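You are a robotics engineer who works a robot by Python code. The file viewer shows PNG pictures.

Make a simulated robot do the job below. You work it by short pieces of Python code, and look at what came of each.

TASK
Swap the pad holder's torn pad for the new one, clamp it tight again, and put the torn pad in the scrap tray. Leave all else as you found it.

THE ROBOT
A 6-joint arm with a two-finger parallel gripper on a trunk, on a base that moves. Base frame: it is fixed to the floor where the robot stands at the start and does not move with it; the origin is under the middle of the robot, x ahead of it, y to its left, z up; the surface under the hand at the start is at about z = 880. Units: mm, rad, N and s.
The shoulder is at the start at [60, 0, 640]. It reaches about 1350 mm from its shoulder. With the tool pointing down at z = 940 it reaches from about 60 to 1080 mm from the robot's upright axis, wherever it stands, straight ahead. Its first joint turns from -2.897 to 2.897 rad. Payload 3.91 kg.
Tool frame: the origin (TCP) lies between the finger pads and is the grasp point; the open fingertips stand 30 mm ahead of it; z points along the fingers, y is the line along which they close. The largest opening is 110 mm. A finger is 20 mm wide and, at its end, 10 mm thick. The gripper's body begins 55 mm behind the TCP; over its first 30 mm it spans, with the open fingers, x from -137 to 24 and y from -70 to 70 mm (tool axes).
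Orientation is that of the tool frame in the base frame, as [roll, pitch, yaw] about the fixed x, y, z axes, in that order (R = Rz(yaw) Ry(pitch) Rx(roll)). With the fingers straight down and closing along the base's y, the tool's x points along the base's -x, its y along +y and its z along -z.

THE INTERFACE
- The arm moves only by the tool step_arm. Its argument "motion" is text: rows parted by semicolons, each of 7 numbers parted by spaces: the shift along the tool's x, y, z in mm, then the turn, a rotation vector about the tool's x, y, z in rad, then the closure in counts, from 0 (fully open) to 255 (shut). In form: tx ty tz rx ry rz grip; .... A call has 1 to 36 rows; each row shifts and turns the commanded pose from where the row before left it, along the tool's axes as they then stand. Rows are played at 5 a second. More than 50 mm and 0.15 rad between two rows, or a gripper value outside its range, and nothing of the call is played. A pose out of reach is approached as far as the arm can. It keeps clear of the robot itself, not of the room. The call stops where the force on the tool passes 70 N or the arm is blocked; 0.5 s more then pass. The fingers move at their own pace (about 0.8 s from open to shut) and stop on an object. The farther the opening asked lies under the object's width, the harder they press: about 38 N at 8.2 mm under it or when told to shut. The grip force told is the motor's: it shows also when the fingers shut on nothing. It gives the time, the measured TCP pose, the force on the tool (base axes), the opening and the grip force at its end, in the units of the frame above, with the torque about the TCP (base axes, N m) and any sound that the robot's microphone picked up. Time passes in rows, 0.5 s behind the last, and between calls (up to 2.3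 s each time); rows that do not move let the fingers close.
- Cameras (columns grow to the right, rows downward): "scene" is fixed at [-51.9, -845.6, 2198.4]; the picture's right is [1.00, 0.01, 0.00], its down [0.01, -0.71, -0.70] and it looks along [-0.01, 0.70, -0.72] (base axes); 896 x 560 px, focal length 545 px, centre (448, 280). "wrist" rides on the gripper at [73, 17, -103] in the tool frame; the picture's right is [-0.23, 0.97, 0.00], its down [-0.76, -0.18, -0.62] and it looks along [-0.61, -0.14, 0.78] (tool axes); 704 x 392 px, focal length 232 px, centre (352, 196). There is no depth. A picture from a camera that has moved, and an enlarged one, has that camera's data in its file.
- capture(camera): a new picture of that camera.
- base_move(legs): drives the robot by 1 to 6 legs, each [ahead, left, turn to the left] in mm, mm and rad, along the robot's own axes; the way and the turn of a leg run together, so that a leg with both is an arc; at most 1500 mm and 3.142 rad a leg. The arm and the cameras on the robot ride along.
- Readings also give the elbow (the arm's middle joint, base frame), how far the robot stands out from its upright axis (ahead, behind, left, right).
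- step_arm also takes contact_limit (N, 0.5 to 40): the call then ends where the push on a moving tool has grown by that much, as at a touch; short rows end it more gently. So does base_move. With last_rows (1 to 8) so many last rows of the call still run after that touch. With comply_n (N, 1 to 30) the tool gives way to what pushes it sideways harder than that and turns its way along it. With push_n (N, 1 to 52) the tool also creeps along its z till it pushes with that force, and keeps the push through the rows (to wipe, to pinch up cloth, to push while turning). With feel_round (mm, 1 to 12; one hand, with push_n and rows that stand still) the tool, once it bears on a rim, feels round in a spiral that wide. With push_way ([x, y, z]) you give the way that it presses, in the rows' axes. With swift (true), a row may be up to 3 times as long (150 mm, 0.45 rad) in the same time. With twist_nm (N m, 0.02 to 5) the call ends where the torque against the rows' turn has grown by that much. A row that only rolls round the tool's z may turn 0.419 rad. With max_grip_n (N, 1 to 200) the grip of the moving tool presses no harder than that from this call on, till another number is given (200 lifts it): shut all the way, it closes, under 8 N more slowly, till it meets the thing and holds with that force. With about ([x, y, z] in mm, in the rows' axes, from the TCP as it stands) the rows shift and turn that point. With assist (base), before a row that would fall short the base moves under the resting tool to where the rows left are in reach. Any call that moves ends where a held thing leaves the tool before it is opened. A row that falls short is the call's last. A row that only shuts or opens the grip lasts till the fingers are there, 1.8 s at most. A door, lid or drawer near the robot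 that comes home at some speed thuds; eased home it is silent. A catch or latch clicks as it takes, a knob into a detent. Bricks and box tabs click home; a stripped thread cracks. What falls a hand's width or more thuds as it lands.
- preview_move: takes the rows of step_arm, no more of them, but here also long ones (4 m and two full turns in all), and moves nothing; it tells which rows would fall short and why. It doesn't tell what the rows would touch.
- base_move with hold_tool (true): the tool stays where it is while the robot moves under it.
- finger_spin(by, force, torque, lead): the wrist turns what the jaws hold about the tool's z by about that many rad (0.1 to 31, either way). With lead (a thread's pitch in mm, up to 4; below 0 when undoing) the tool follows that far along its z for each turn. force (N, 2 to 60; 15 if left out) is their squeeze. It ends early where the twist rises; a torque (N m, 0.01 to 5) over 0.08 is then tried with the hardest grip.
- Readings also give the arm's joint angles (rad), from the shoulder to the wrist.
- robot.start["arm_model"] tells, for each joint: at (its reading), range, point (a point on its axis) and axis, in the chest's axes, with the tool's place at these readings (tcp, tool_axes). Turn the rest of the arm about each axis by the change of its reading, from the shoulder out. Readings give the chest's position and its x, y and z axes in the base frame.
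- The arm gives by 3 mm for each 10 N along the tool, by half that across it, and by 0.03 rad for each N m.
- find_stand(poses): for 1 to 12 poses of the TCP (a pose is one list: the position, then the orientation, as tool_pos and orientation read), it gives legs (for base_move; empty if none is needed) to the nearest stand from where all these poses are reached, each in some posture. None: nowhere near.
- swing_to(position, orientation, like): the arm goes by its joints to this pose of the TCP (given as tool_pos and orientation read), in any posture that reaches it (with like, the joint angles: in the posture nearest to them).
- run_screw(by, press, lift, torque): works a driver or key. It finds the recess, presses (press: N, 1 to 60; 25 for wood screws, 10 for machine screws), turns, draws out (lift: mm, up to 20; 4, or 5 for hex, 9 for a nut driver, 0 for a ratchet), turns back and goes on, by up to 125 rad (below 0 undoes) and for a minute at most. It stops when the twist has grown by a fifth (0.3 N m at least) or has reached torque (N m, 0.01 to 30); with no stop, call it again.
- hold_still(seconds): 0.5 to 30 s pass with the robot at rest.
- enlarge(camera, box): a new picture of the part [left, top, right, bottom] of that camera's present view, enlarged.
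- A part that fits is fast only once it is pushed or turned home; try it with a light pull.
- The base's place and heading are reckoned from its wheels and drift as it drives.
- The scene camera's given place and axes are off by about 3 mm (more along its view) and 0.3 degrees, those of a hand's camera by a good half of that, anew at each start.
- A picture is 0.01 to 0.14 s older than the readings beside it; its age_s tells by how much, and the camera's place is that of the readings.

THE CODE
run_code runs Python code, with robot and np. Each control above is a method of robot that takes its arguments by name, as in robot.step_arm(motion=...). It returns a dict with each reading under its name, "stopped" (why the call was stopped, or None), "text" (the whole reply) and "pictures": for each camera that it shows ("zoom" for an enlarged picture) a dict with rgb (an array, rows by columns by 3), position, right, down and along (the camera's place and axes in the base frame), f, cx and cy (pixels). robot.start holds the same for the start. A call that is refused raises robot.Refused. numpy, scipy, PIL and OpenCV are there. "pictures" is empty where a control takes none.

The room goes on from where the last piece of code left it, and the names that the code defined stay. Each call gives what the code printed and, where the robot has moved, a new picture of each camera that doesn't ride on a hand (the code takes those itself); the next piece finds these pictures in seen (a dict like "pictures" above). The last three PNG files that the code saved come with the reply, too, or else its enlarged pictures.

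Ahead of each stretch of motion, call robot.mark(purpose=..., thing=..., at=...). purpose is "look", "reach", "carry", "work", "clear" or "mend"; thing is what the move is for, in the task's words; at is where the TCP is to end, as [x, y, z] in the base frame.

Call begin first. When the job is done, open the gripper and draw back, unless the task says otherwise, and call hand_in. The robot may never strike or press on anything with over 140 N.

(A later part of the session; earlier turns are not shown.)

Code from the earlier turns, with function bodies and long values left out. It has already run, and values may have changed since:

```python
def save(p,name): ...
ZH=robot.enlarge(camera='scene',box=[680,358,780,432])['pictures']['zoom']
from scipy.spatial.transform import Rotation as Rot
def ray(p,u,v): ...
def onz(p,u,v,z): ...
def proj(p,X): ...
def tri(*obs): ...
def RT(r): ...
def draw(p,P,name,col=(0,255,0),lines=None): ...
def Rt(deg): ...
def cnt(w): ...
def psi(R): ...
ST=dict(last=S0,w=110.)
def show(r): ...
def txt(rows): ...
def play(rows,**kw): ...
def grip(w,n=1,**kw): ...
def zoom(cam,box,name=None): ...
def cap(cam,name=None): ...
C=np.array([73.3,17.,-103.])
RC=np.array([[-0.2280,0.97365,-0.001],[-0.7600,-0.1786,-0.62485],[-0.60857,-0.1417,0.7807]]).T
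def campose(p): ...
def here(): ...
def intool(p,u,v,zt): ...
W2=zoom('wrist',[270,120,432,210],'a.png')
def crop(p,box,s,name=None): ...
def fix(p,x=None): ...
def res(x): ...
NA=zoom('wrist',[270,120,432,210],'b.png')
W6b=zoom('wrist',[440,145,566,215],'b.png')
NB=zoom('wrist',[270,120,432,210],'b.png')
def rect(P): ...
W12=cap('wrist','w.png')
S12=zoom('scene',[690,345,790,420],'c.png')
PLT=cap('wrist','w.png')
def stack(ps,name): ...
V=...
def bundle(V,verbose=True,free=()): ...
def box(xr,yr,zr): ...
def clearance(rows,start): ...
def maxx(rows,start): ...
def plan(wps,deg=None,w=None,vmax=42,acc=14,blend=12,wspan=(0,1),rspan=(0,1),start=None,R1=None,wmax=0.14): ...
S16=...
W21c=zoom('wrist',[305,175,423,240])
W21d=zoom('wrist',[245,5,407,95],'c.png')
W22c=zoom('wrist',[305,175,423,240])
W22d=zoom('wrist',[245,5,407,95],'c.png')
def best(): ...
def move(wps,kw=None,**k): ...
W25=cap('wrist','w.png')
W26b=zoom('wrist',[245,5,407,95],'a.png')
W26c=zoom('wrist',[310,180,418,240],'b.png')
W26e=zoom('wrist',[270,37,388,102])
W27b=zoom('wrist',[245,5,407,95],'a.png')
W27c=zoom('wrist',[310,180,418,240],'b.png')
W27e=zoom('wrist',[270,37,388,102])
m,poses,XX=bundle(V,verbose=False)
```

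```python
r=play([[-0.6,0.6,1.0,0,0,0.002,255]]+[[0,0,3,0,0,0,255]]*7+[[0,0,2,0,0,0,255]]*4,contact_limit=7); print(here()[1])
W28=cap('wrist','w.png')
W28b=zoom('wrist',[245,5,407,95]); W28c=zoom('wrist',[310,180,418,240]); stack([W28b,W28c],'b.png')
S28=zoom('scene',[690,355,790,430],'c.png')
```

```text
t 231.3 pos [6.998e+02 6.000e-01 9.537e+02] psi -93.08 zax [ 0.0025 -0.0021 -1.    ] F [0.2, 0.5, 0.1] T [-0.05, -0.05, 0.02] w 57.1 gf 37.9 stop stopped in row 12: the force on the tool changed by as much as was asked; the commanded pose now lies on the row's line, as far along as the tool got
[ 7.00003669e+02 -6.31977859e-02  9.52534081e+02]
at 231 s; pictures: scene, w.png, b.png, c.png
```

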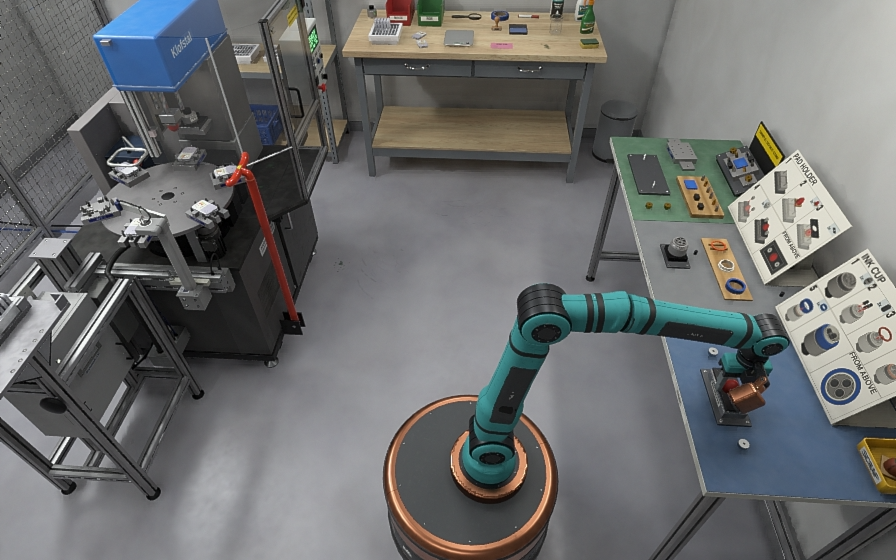

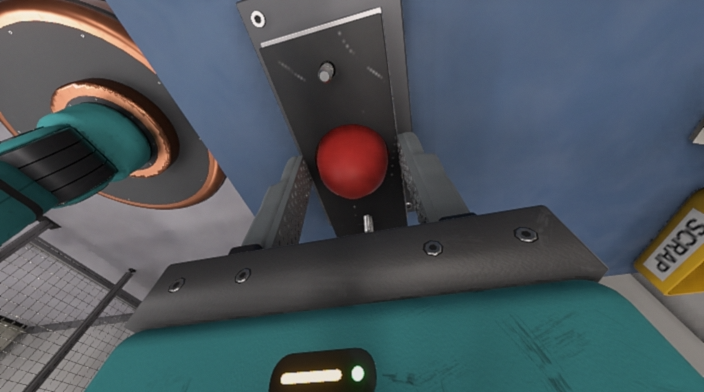

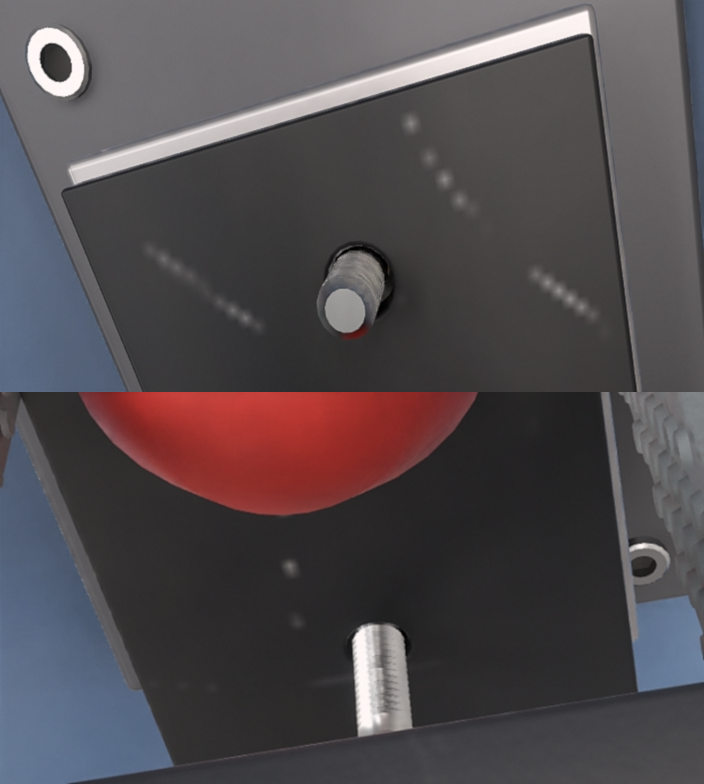

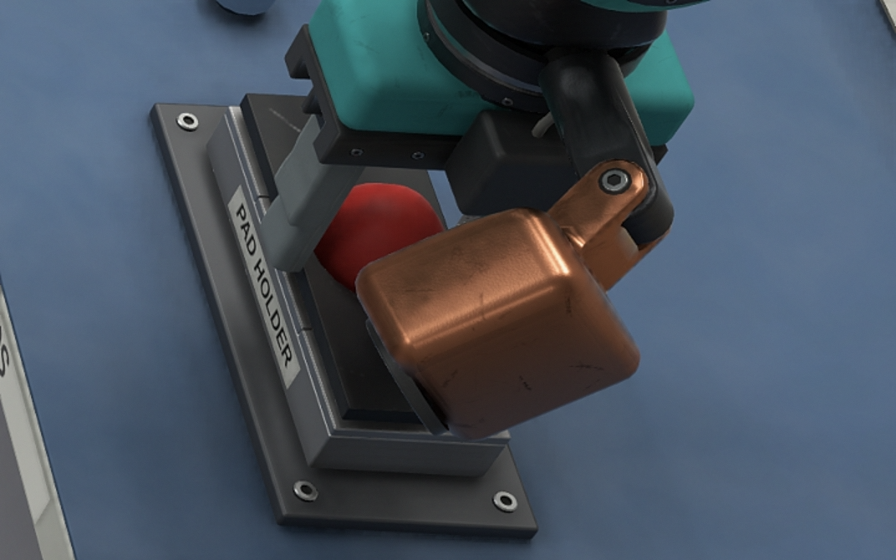

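```python
print(tri((W6b,522,255),(NA,359.5,214),(W25,162.5,161.5),(PLT,531,180.5),(W12,524.5,174.5)),onz(NA,359.5,214,903),onz(fix(S12),250.5,44.5,903))
print(onz(NB,358,204.5,903.5),onz(fix(S16),187,249.5,903.5))
robot.mark(purpose='clear',thing='clamp plate',at=[699.9,0,953])
grip(70)
XA=np.array([710.2,145.8,903.])
robot.mark(purpose='reach',thing='far thumb nut',at=[710.2,145.8,920])
t0=best()[1]
r=move([[t0[0],t0[1],1003],[707,105,1000],[XA[0],XA[1],962],[XA[0],XA[1],920]],deg=-25,w=44,vmax=32,acc=8,blend=7,wspan=(0.25,0.7),rspan=(0.18,0.85))
W29=zoom('wrist',[270,120,432,210],'a.png')
S29=zoom('scene',[680,358,780,432],'c.png')
```

```text
(array([709.3, 146. , 901.9]), [1.0, 1.0, 0.6, 1.3, 1.6]) [709.79380129 144.46070335 903.        ] [709.7109929  146.45312399 903.        ]
[ 693.15378069 -151.70045565  903.5       ] [ 693.1414893  -149.34029519  903.5       ]
t 231.9 pos [6.997e+02 5.000e-01 9.534e+02] psi -93.08 zax [ 5.e-04 -2.e-03 -1.e+00] F [0.0, -0.6, -0.1] T [-0.01, 0.01, -0.03] w 70.1 gf 0.0 stop None
t 235.5 pos [710.1 145.6 918.9] psi -24.96 zax [ 0.0032  0.0069 -1.    ] F [-0.7, 0.1, -0.6] T [0.04, -0.01, -0.02] w 44.7 gf 0.0 stop None
   cam-derived [711.25 145.58 920.89] psi -25.00 [-0.0019  0.0065 -1.    ] aim [710.2 145.8 920. ]
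at 236 s; pictures: scene, a.png, c.png
```

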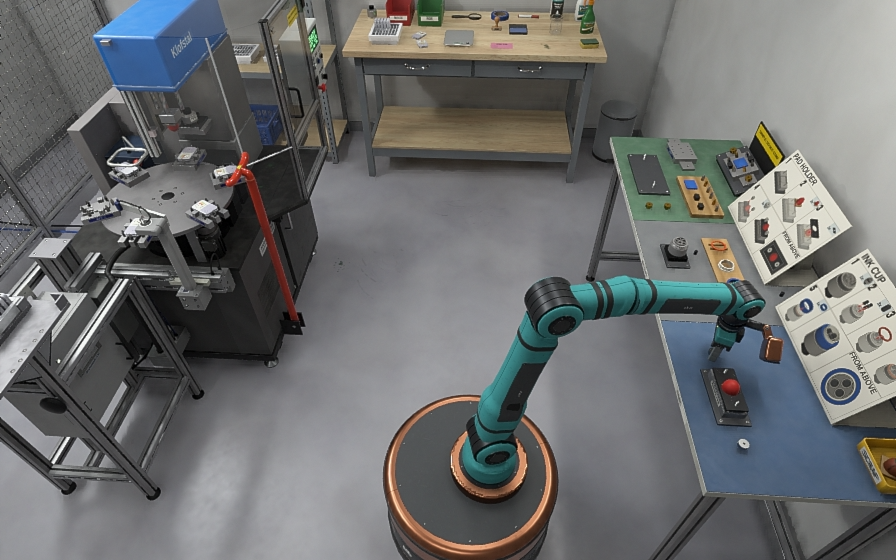

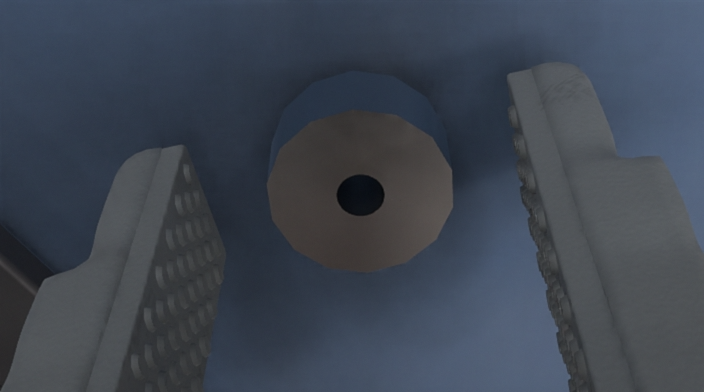

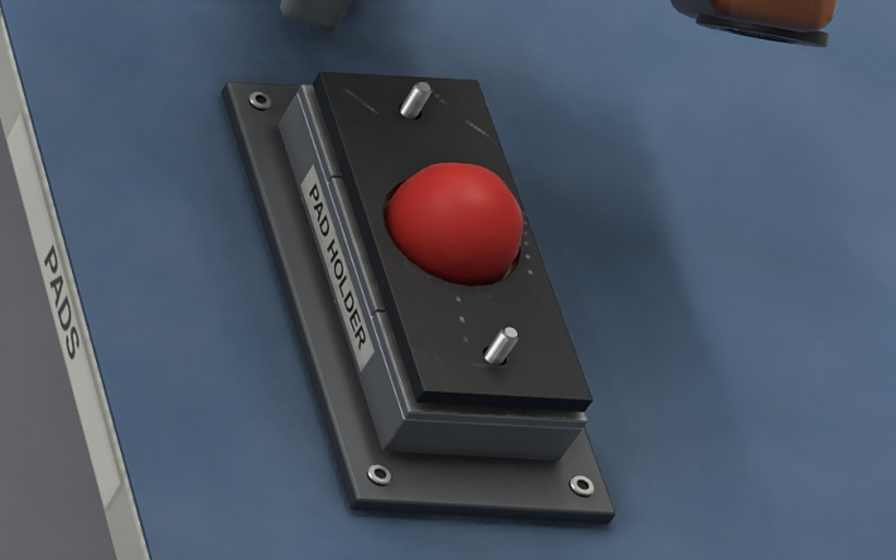

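```python
print(intool(W29,360.5,195,17))
r=play([[1.8,0.5,0,0,0,0,cnt(40)],[0.9,0.3,0,0,0,0,cnt(35)],[0,0,0,0,0,0,cnt(32)],[0,0,0,0,0,0,255]])
W30=zoom('wrist',[270,120,432,210],'a.png'); print(here())
```

```text
[ 2.91  1.23 17.  ]
t 236.6 pos [708.  147.4 921. ] psi -24.96 zax [ 5.0e-04  5.9e-03 -1.0e+00] F [0.7, -0.5, -1.1] T [0.02, 0.03, -0.02] w 23.3 gf 37.6 stop None
(array([[-0.90635073,  0.42252391, -0.00137774],
       [ 0.42251361,  0.90634412,  0.00475297],
       [ 0.00325695,  0.00372575, -0.99998776]]), array([708.8106949 , 147.61145863, 919.29918917]))
at 237 s; pictures: scene, a.png
```

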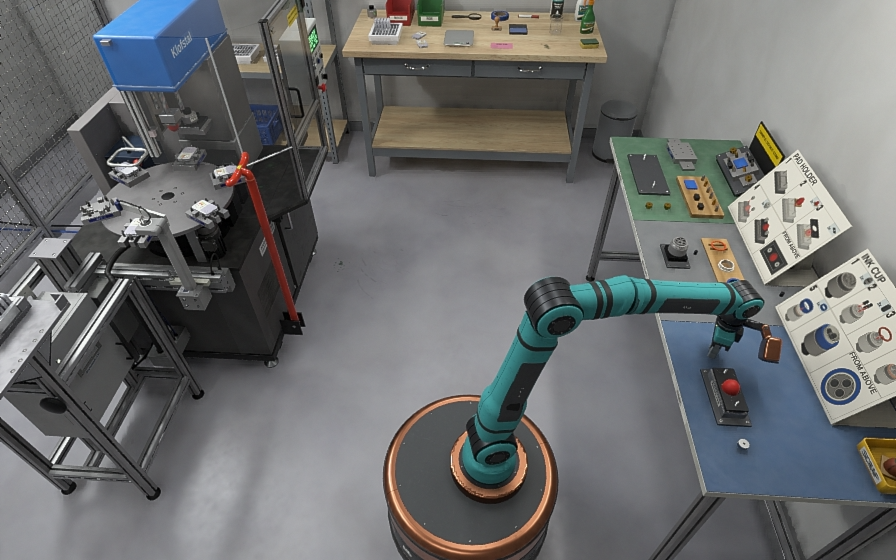

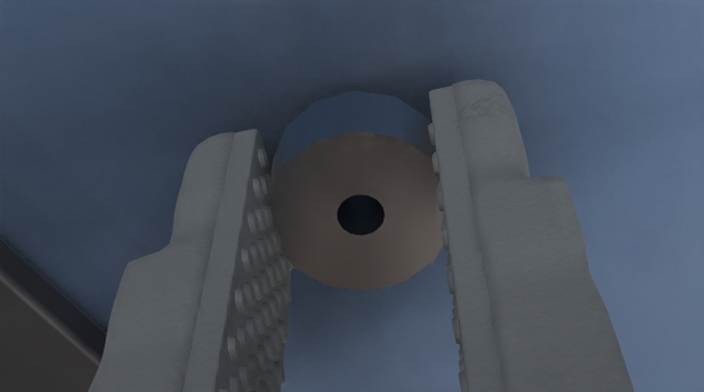

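```python
robot.mark(purpose='carry',thing='far thumb nut',at=[702.4,51.7,970])
t0=best()[1]
r=move([[t0[0],t0[1],960],[706,105,1002],[702.2,51.5,1002],[702.2,51.5,984]],deg=42,vmax=28,acc=7,blend=6,rspan=(0.05,0.88))
W31=cap('wrist','w.png')
W31a=zoom('wrist',[285,85,447,175],'a.png')
S31=zoom('scene',[700,345,760,390],'c.png')
```

```text
t 239.7 pos [702.8  51.7 983.5] psi 41.80 zax [ 0.0036 -0.0056 -1.    ] F [0.0, -0.1, -1.2] T [0.02, 0.0, 0.03] w 23.3 gf 37.9 stop None
   cam-derived [701.4   51.83 984.12] psi 41.92 [ 0.002  -0.0087 -1.    ] aim [702.2  51.5 984. ]
at 240 s; pictures: scene, w.png, a.png, c.png
```

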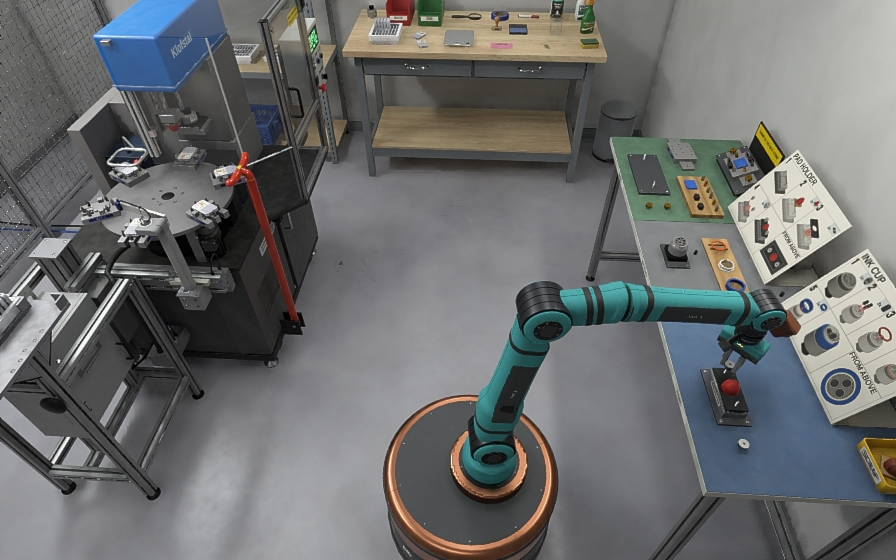

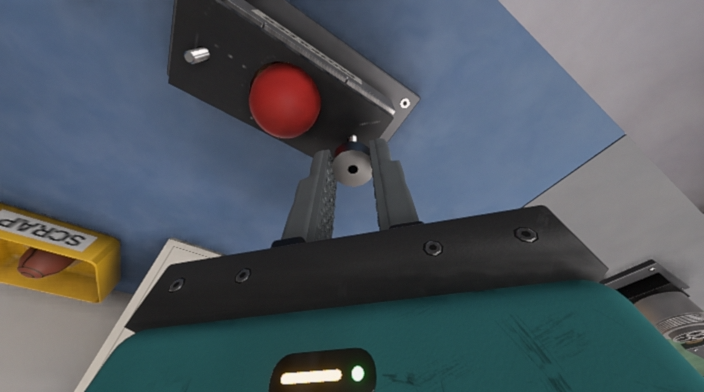

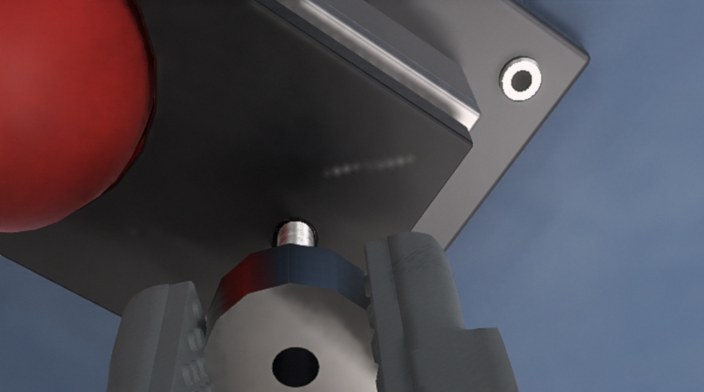

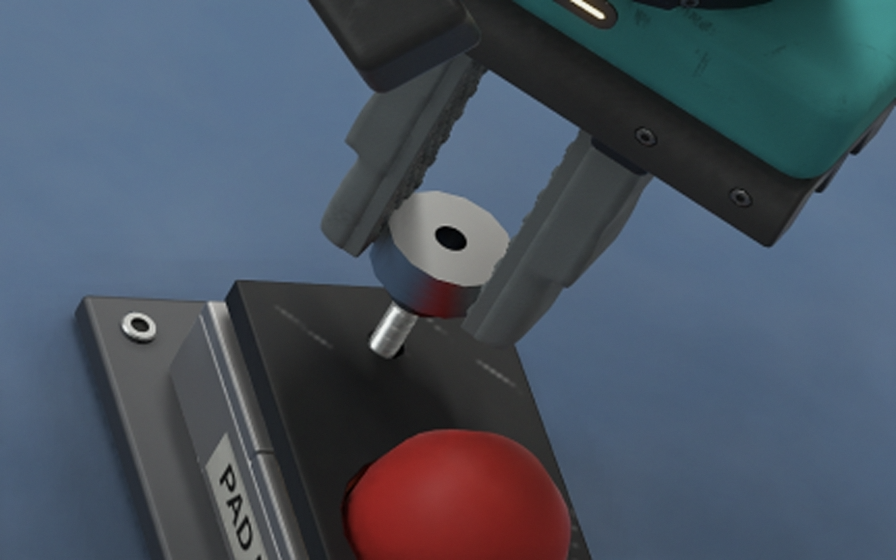

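```python
W31b=zoom('wrist',[150,20,268,85],'a.png')
print(intool(W31a,295.5,367,17), intool(W31a,295.5,236.5,55))
q=fix(S31)
print('scene',proj(q,XX['nutFar']+[0,0,18.2]),proj(q,XX['scrTL']), 'ref',proj(fix(ZH),XX['nutFar']),proj(fix(ZH),XX['scrTL']))
```

```text
[-0.22  0.52 17.  ] [ 1.54  1.1  55.  ]
scene [447.90269179 242.85543809] [139.08056146 325.10445975] ref [429.54817392  78.62364716] [260.07736845  99.29730661]
at 240 s; pictures: a.png
```

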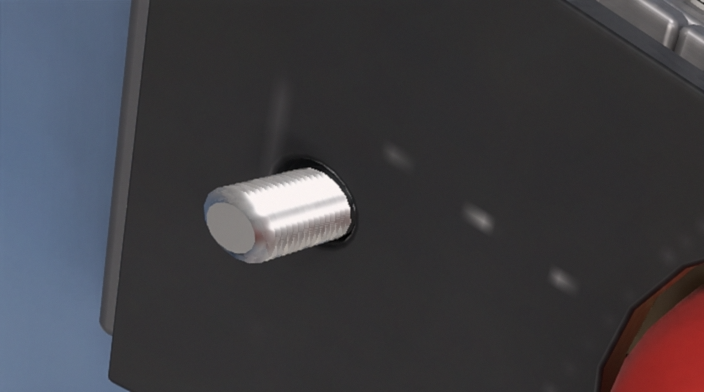

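```python
V['v31']=[('scrTL',W31a,521,80.5),('studNear',W31b,231,228),('blkTL',W31a,477,122)]
m,poses,XX=bundle(V,verbose=False)
def intrue(p,u,v,zt):
    Rm=Rot.from_rotvec(m[3:]).as_matrix()@RC; d=Rm@np.array([(u-p['cx'])/p['f'],(v-p['cy'])/p['f'],1]); o=C+m[:3]
    return (o+d*(zt-o[2])/d[2]).round(2)
R,t=poses['v31']; print(m.round(4),t,R[:,2],(R.T@(XX['studFar']-t)).round(2),'nut',intrue(W31a,295.5,367,17))
N=t+R@intrue(W31a,295.5,367,17); print(N,XX['studFar'],XX['nutFar'],onz(fix(S31),451,237.5,N[2]))
for z in (16,17,18): print(z,np.linalg.norm(intool(W29,267,195,z)-intool(W29,454,193,z)), np.linalg.norm(intool(W2,264,222,z)-intool(W2,451,205,z)))
```

```text
big v0 blkBL [-3.5 -1.6]
  big v10 blkBR [-2.   0.1]
  big v14 blkTL [-1.8  1.6]
  big v21 blkBR [-2.1 -0.1]
  big v27 blkTL [1.2 2.1]
  big v31 blkTL [ 1.8 -2.8]
[-9.565e-01 -2.393e-01 -5.000e-03  1.700e-03  2.000e-03  3.000e-04] [702.17919608  51.95099769 984.94066607] [ 0.00220369 -0.00893102 -0.99995769] [-1.800e-01  1.000e-02  4.124e+01] nut [-0.85  0.08 17.  ]
[702.79524079  52.42696351 967.93705336] [702.39674273  51.70745676 943.70502204] [702.06251628  51.57446297 948.8874116 ] [702.90352805  52.60082557 967.93705336]
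16 25.516445677249017 26.02124708771661
17 25.720361583772494 26.243269613369446
18 25.93620635328151 26.45412822226429
at 240 s; pictures: none, as the robot has not moved
```

```python
def rowsto(start,targets,g):
    Rp,tp=start; rows=[]
    for Ri,ti in targets:
        ti=np.array(ti,float); rows.append([*(Rp.T@(ti-tp)),*Rot.from_matrix(Rp.T@Ri).as_rotvec(),g]); Rp,tp=Ri,ti
    return rows
Rm_=Rot.from_matrix(np.array([poses['v31'][0],RT(ST['last'])[0]])).mean().as_matrix()
rows=rowsto((Rm_,poses['v31'][1]),[(Rt(42),[701.7,51.05,z]) for z in (983.5,981.5,979,976,973,971,969,967,965.5)],255)
r=play(rows,contact_limit=5); print(here())
W32=zoom('wrist',[285,85,447,175],'a.png')
S32=zoom('scene',[700,345,760,390],'c.png')
```

```text
t 242.1 pos [701.1  50.3 970.1] psi 42.32 zax [ 0.0026  0.0031 -1.    ] F [-0.5, -0.3, 0.1] T [0.01, 0.03, 0.0] w 23.3 gf 37.9 stop stopped in row 9: the force on the tool changed by as much as was asked; the commanded pose now lies on the row's line, as far along as the tool got
(array([[-7.37637626e-01, -6.75196213e-01,  8.98022988e-04],
       [-6.75196379e-01,  7.37638006e-01,  1.49691871e-04],
       [-7.63487271e-04, -4.95923513e-04, -9.99999586e-01]]), array([701.33966998,  51.06746672, 969.664437  ]))
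at 242 s; pictures: scene, a.png, c.png
```

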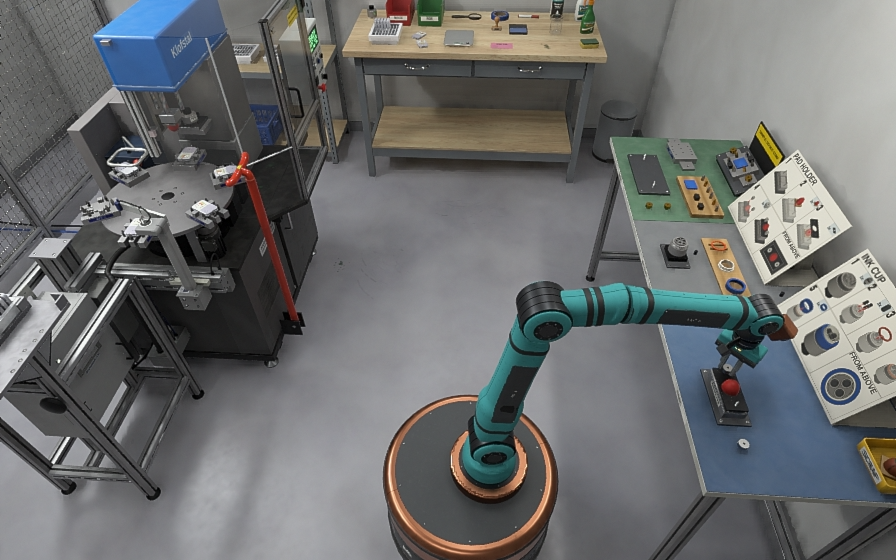

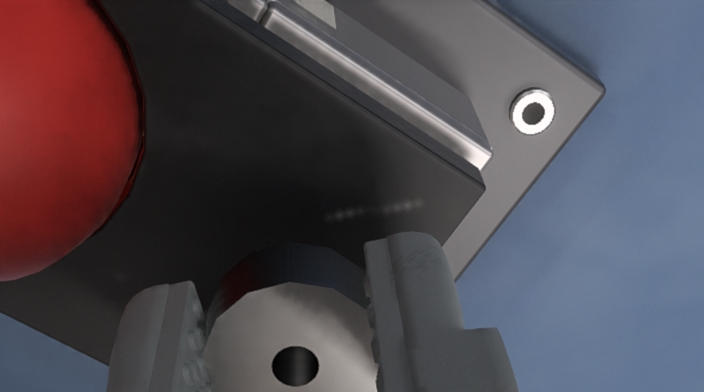

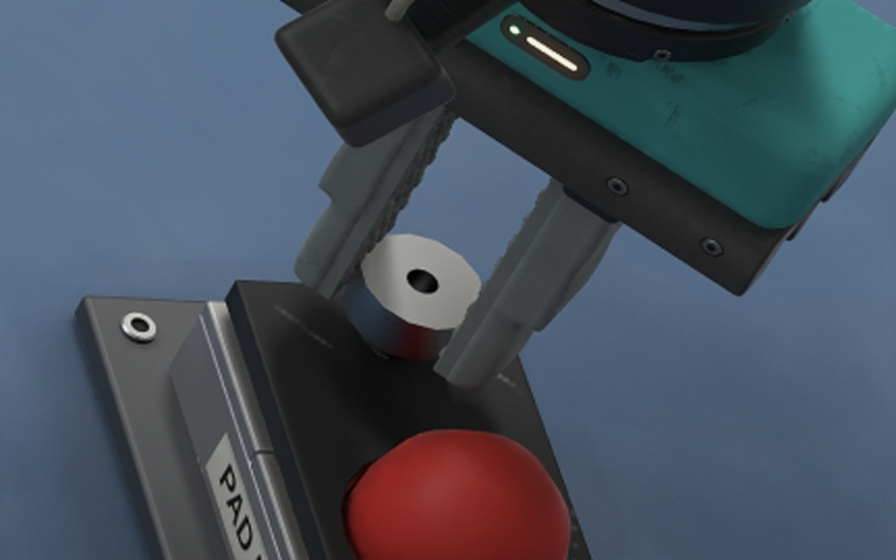

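```python
robot.mark(purpose='work',thing='far thumb nut',at=[701.7,51.2,966])
r=robot.finger_spin(by=23.9,force=15,torque=0.08,lead=1.0); ST['last']=r; print(r['text'])
print(here())
W33=zoom('wrist',[270,120,432,210],'a.png')
S33=zoom('scene',[700,345,760,390],'b.png')
S33b=zoom('scene',[680,358,780,432],'c.png')
```

```text
clock: 299.9
tool_pos: [702.2, 52.3, 966.2]
orientation: [3.134, -0.005, 1.982]
force: [-1.2, -0.9, -0.3]
mean force: [-0.14, -0.23, 0.21]
torque: [0.01, -0.02, 0.01]
width: 37.8
finger_force: 0.0
joint angles: [-0.08, 0.079, 0.0, 1.674, 0.005, 1.379, 1.239]
elbow: [150.9, 7.8, 1226.7]
robot x, y, heading: [3.6, -1.5, -0.002]
stands out: [763.0, 305.0, 305.0, 305.0]
chest position: [61.9, -0.2, 639.1]
chest axes: [[1.0, 0.0, -0.0034], [0.0, 1.0, -0.0002], [0.0034, 0.0002, 1.0]]
fingers rolled: 23.894
strokes: 9
(array([[-0.39888354,  0.91699704,  0.00288947],
       [ 0.91698727,  0.39885773,  0.00684494],
       [ 0.0051243 ,  0.00537994, -0.9999724 ]]), array([703.24682913,  50.80928017, 965.33577264]))
at 300 s; pictures: scene, a.png, b.png, c.png
```

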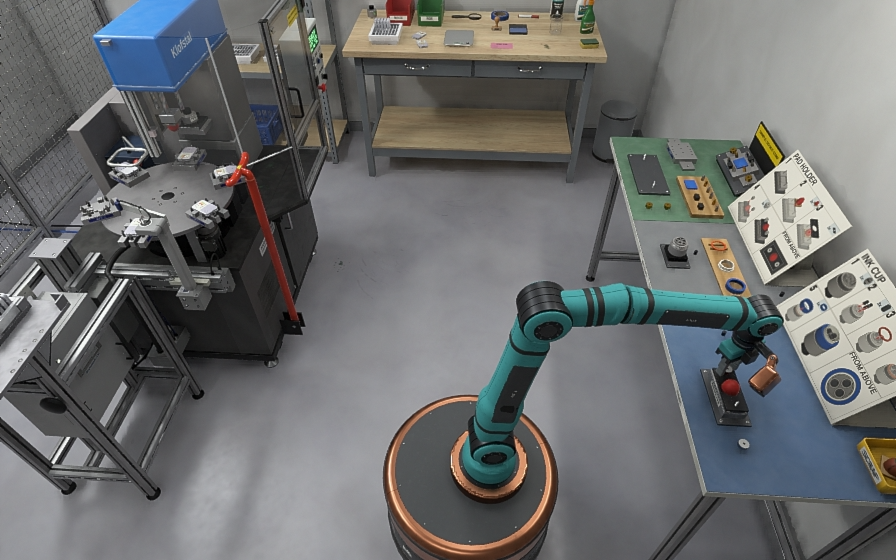

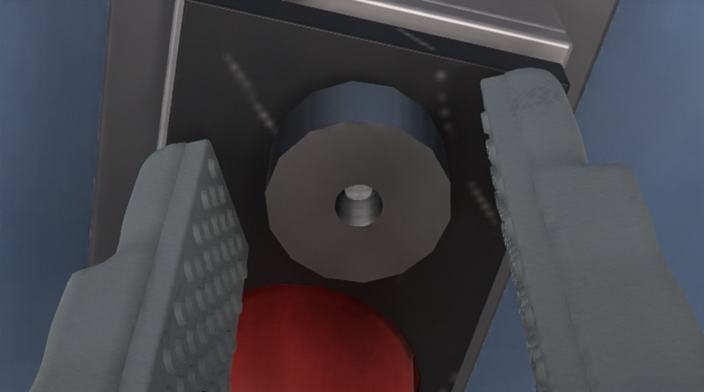

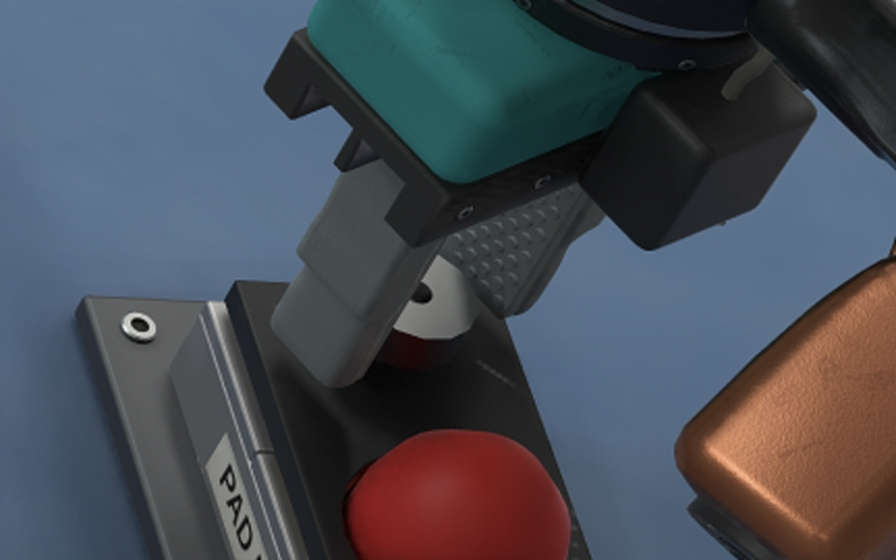

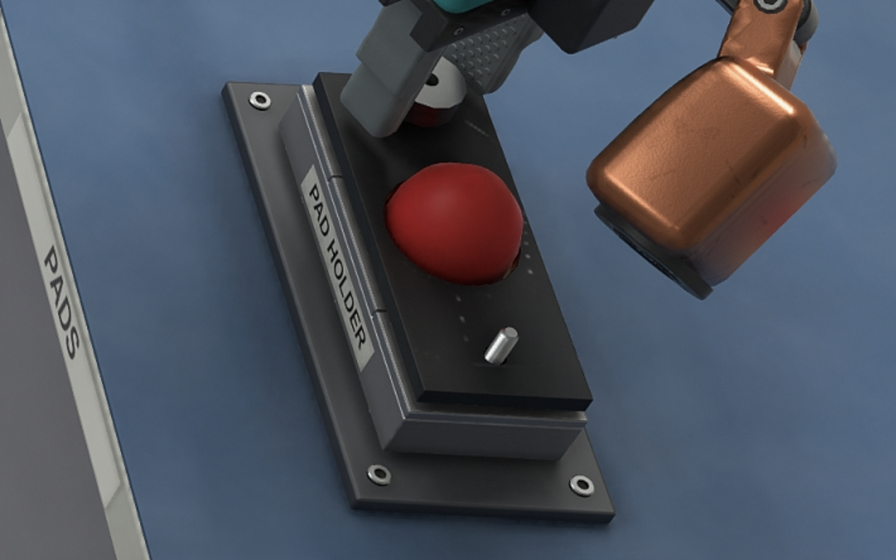

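```python
ST['w']=38
robot.mark(purpose='reach',thing='near thumb nut',at=[693,-150,920])
t0=best()[1]
r=move([[t0[0],t0[1],1004],[696,-105,1002],[693,-150,962],[693,-150,920]],deg=-15,w=44,vmax=34,acc=8,blend=7,wspan=(0.2,0.6),rspan=(0.12,0.85))
W34=zoom('wrist',[270,120,432,210],'a.png')
S34=zoom('scene',[680,358,780,432],'c.png')
```

```text
t 303.0 pos [ 693.6 -149.8  919.5] psi -15.10 zax [-7.0e-04 -2.5e-03 -1.0e+00] F [0.4, -0.3, -0.1] T [-0.02, 0.01, -0.03] w 45.1 gf 0.0 stop None
   cam-derived [ 693.88 -150.86  919.61] psi -14.98 [-0.0013  0.     -1.    ] aim [ 693 -150  920]
at 303 s; pictures: scene, a.png, c.png
```

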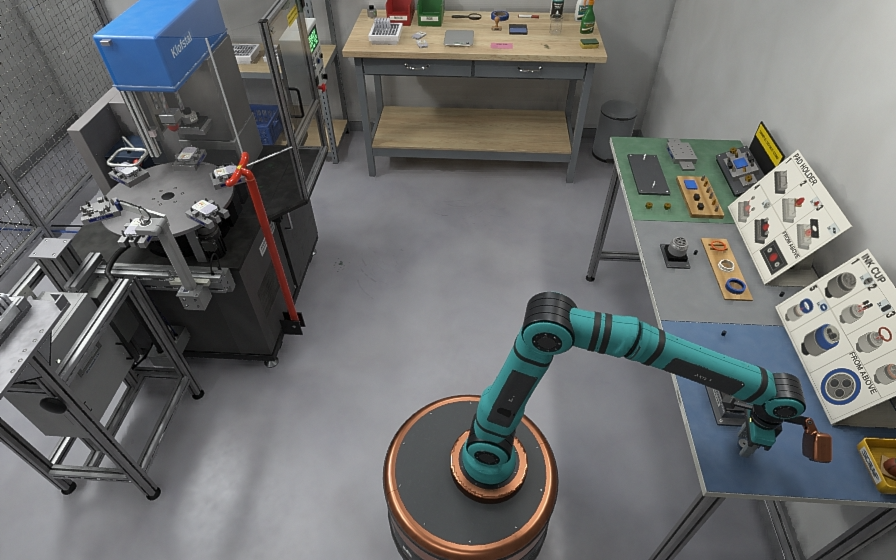

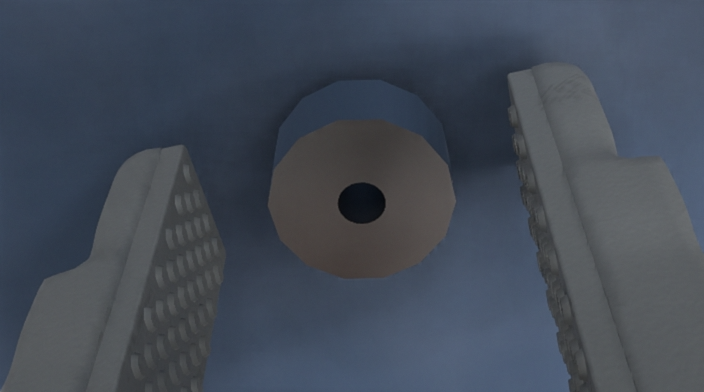

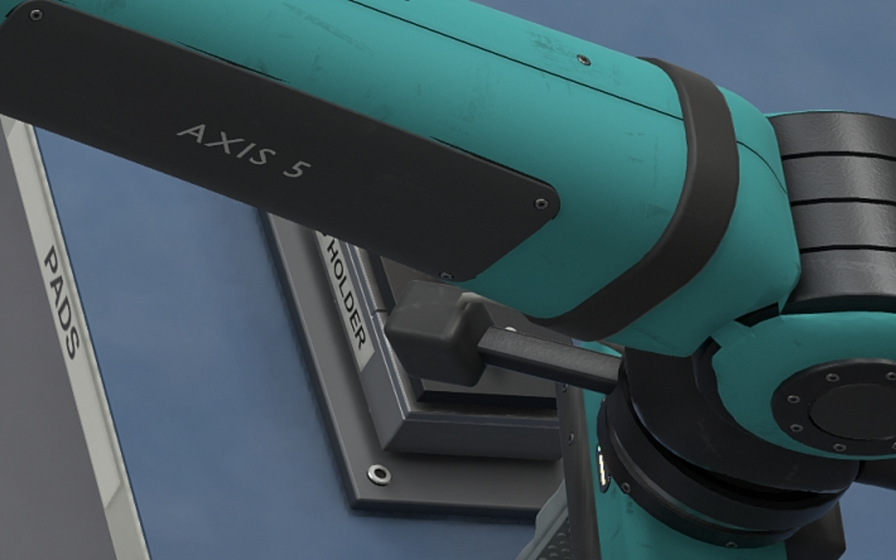

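```python
e=intrue(W34,361.5,203,16.5); print(e)
r=play([[e[0]*0.8,e[1]*0.8,0,0,0,0,cnt(36)],[0,0,0,0,0,0,255]])
W35=zoom('wrist',[270,120,432,210])
robot.mark(purpose='carry',thing='near thumb nut',at=[697.4,-52.7,970])
t0=best()[1]
r=move([[t0[0],t0[1],960],[695,-108,1002],[697.4,-52.7,1002],[697.4,-52.7,983.5]],deg=30,vmax=28,acc=7,blend=6,rspan=(0.05,0.88))
W36=cap('wrist')
W36a=zoom('wrist',[270,50,432,140]); W36b=zoom('wrist',[270,120,432,210]); stack([W36a,W36b],'a.png')
W36c=zoom('wrist',[400,120,562,210],'b.png')
S36=zoom('scene',[705,380,765,425],'c.png')
```

```text
[ 1.3   0.71 16.5 ]
t 303.6 pos [ 690.6 -149.2  919.2] psi -15.10 zax [-7.0e-04 -2.5e-03 -1.0e+00] F [0.3, 0.3, 1.0] T [-0.01, -0.01, -0.01] w 24.1 gf 38.0 stop None
t 306.2 pos [697.3 -53.3 984. ] psi 29.83 zax [-0.0041  0.0052 -1.    ] F [0.1, 0.0, 0.0] T [0.01, 0.02, 0.01] w 24.1 gf 38.4 stop None
   cam-derived [699.22 -53.16 983.81] psi 29.90 [-0.0068  0.0043 -1.    ] aim [697.4 -52.7 983.5]
at 306 s; pictures: scene, a.png, b.png, c.png
```

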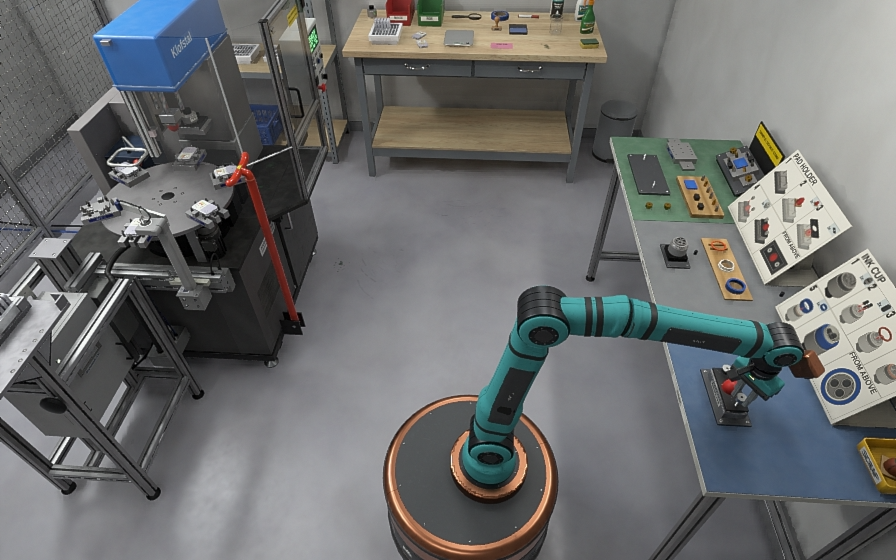

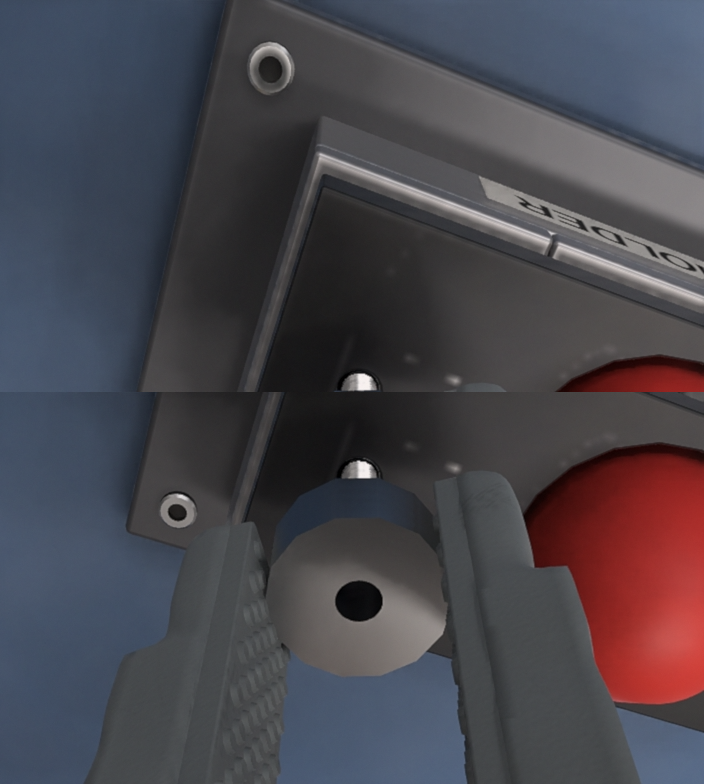

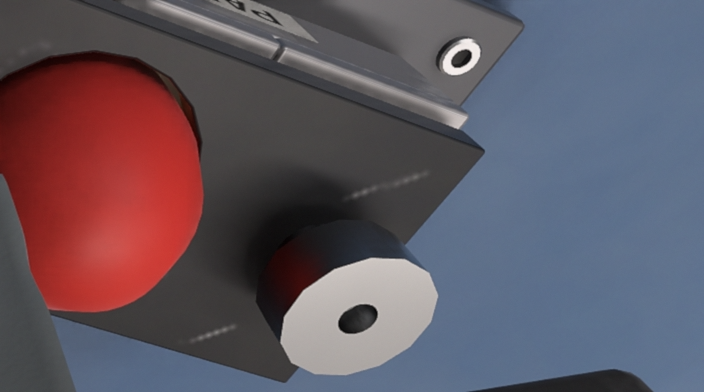

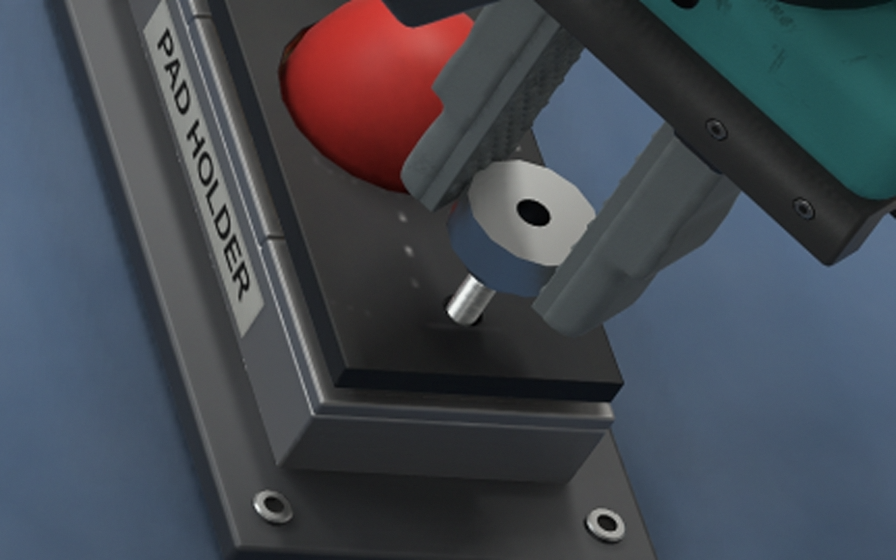

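```python
V['v36']=[('scrBL',W36a,270,69.5),('scrBR',W36b,177,120),('scrTL',W36c,460.5,58),('blkBL',W36a,317,154)]
m,poses,XX=bundle(V,verbose=False)
R,t=poses['v36']; n=intrue(W36b,359,209,16.5); N=t+R@n
print(t,R[:,2],(R.T@(XX['studNear']-t)).round(2),'nut',n)
print(N,XX['studNear'],XX['nutNear'],onz(fix(S36),533.5,212,N[2]),onz(fix(ZH),516,325,948.8))
a=intrue(W36c,358,319,0); b=intrue(W36c,358,319,50); a=t+R@a; b=t+R@b
s=(XX['nutFar'][1]-a[1])/(b[1]-a[1]); print('far nut top now',a+s*(b-a),'was',XX['nutFar'])
```

```text
big v0 blkBL [-3.6 -1.5]
  big v10 blkBR [-2.   0.1]
  big v14 blkTL [-1.8  1.6]
  big v21 blkBR [-2.1 -0.1]
  big v22 blkBL [ 1.8 -0.5]
  big v27 blkTL [1.2 2.1]
  big v31 blkTL [ 1.8 -2.8]
[698.30322064 -52.92237958 984.45411113] [-0.00711728  0.00463292 -0.99996394] [ 0.3   0.2  40.96] nut [ 0.51  0.21 16.5 ]
[697.638984   -52.91801524 967.95826406] [697.65197673 -52.70399096 943.49585968] [697.43016143 -52.60631686 948.66901689] [697.45809093 -52.08637076 967.95826406] [697.28357772 -51.90687499 948.8       ]
far nut top now [702.14995155  51.5800742  948.78355877] was [702.11947999  51.5800742  948.76056628]
at 306 s; pictures: none, as the robot has not moved
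```

```python
Rm_=Rot.from_matrix(np.array([poses['v36'][0],RT(ST['last'])[0],Rt(30)])).mean().as_matrix()
rows=rowsto((Rm_,poses['v36'][1]),[(Rt(30),[698.15,-52.65,z]) for z in (983,981,978.5,975.5,972.5,970.5,968.5,966.5,965)],255)
r=play(rows,contact_limit=5); print(here())
W37=zoom('wrist',[270,120,432,210],'a.png')
S37=zoom('scene',[705,380,765,425],'c.png')
```

```text
t 308.6 pos [696.5 -52.8 969.7] psi 30.29 zax [ 0.003  -0.0012 -1.    ] F [0.1, 1.1, 0.2] T [0.07, 0.03, 0.02] w 24.1 gf 37.9 stop stopped in row 9: the force on the tool changed by as much as was asked; the commanded pose now lies on the row's line, as far along as the tool got
(array([[-8.63234250e-01, -5.04792820e-01,  3.29226304e-03],
       [-5.04803168e-01,  8.63223316e-01, -4.38969722e-03],
       [-6.26070583e-04, -5.45128180e-03, -9.99984946e-01]]), array([697.79565154, -52.524863  , 970.24011336]))
at 309 s; pictures: scene, a.png, c.png
```

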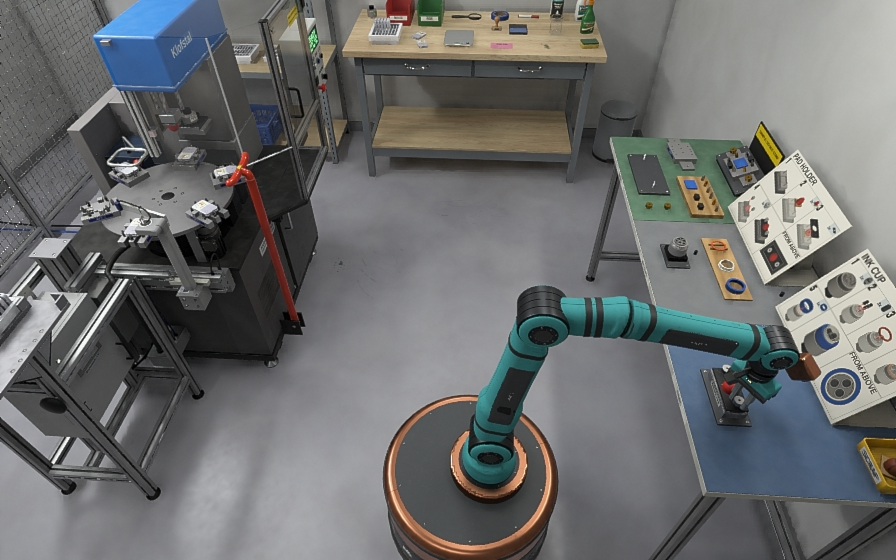

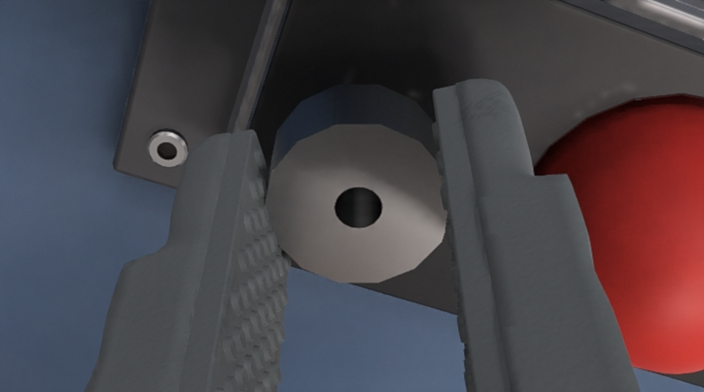

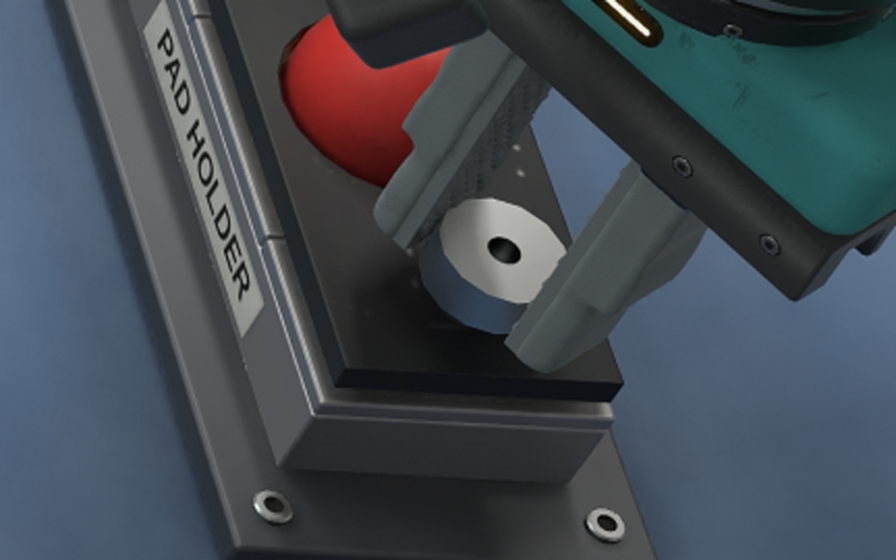

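```python
robot.mark(purpose='work',thing='near thumb nut',at=[697.4,-52.6,966])
r=robot.finger_spin(by=31,force=15,torque=0.6,lead=1.0); ST['last']=r; print(r['text'])
print(here())
W38=zoom('wrist',[270,120,432,210],'a.png')
S38=zoom('scene',[680,358,780,432],'c.png')
```

```text
clock: 366.3
tool_pos: [697.5, -51.5, 965.4]
orientation: [3.123, -0.001, 0.531]
force: [-1.4, -0.9, 0.6]
mean force: [0.06, 0.34, -0.88]
torque: [-0.03, -0.01, -0.01]
width: 38.7
finger_force: 0.0
joint angles: [0.077, 0.068, 0.0, 1.688, -0.014, 1.37, 2.534]
elbow: [144.1, -8.3, 1229.2]
robot x, y, heading: [3.6, -1.5, -0.002]
stands out: [793.0, 305.0, 305.0, 305.0]
chest position: [61.8, -0.4, 639.1]
chest axes: [[1.0, 0.0, -0.0033], [0.0, 1.0, 0.0002], [0.0033, -0.0002, 1.0]]
fingers rolled: 25.133
strokes: 9
(array([[ 0.86078108,  0.50885686,  0.01098345],
       [ 0.50896766, -0.86068642, -0.01306937],
       [ 0.00280286,  0.01684009, -0.99985427]]), array([696.88547546, -52.32180575, 966.22327908]))
at 366 s; pictures: scene, a.png, c.png
```

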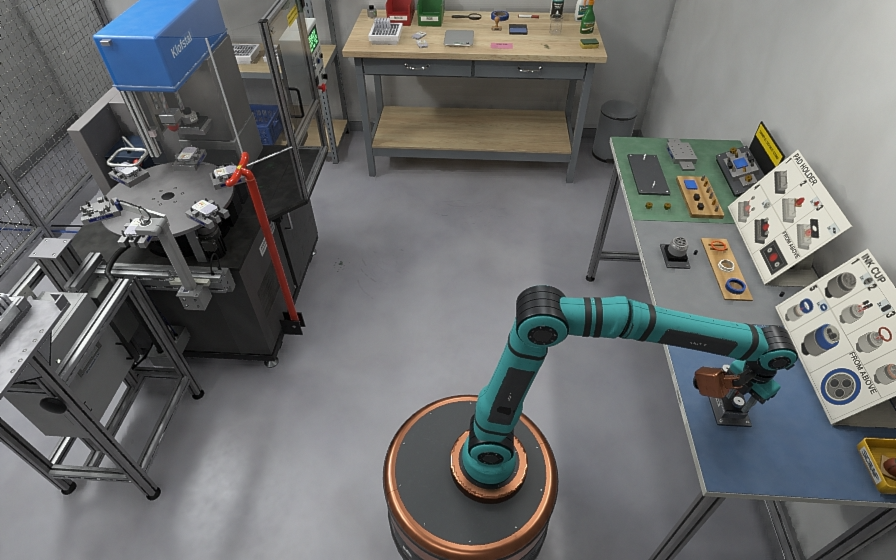

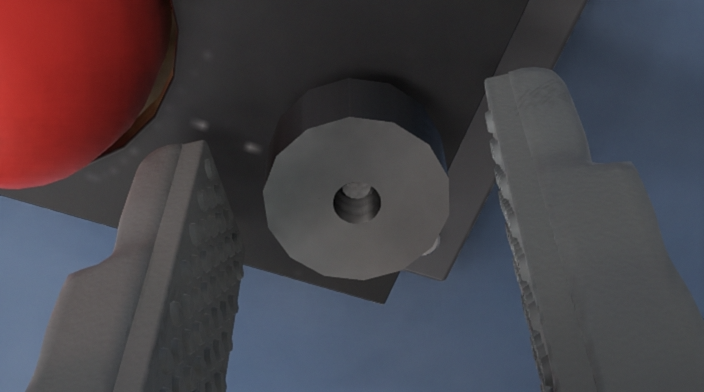

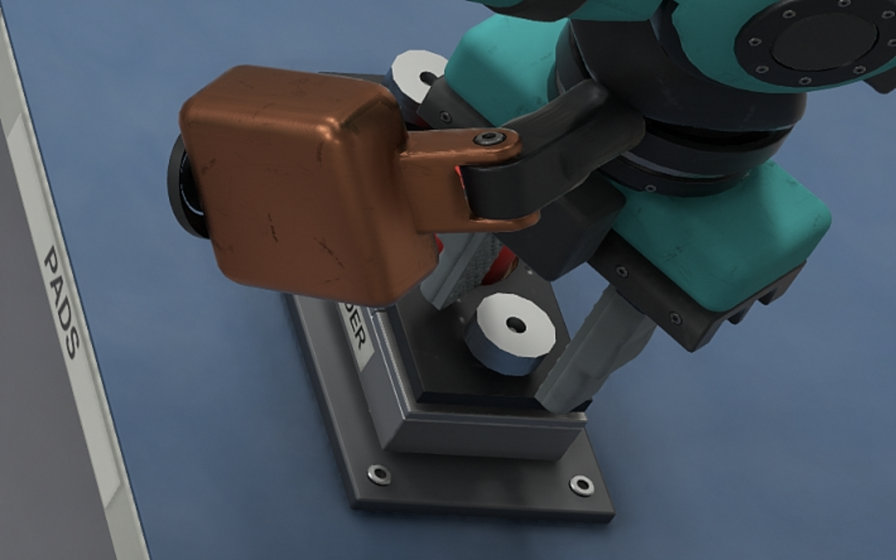

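```python
r=robot.finger_spin(by=9,force=15,torque=0.6,lead=1.0); ST['last']=r; print(r['text'])
print(here())
W39=zoom('wrist',[270,120,432,210],'a.png')
S39=zoom('scene',[680,358,780,432],'c.png')
```

```text
clock: 393.9
tool_pos: [695.8, -52.4, 963.4]
orientation: [-3.135, 0.004, -2.778]
force: [0.0, -0.5, -0.8]
mean force: [0.18, 0.27, -0.04]
torque: [-0.03, 0.02, -0.04]
width: 37.6
finger_force: 0.0
joint angles: [0.08, 0.07, 0.0, 1.691, -0.003, 1.37, -0.443]
elbow: [146.2, -8.7, 1228.3]
robot x, y, heading: [3.6, -1.5, -0.002]
stands out: [855.0, 305.0, 305.0, 305.0]
chest position: [61.8, -0.4, 639.1]
chest axes: [[1.0, 0.0, -0.0034], [0.0, 1.0, 0.0002], [0.0034, -0.0002, 1.0]]
fingers rolled: 3.142
strokes: 5
stopped: it turns too hard, or the strokes slip, at about 0.47 N m
(array([[-0.93466539, -0.35547733,  0.00603905],
       [-0.35551264,  0.9346496 , -0.00639441],
       [-0.00337132, -0.00812359, -0.99996132]]), array([697.27610979, -52.58859097, 963.78920323]))
at 394 s; pictures: scene, a.png, c.png
```

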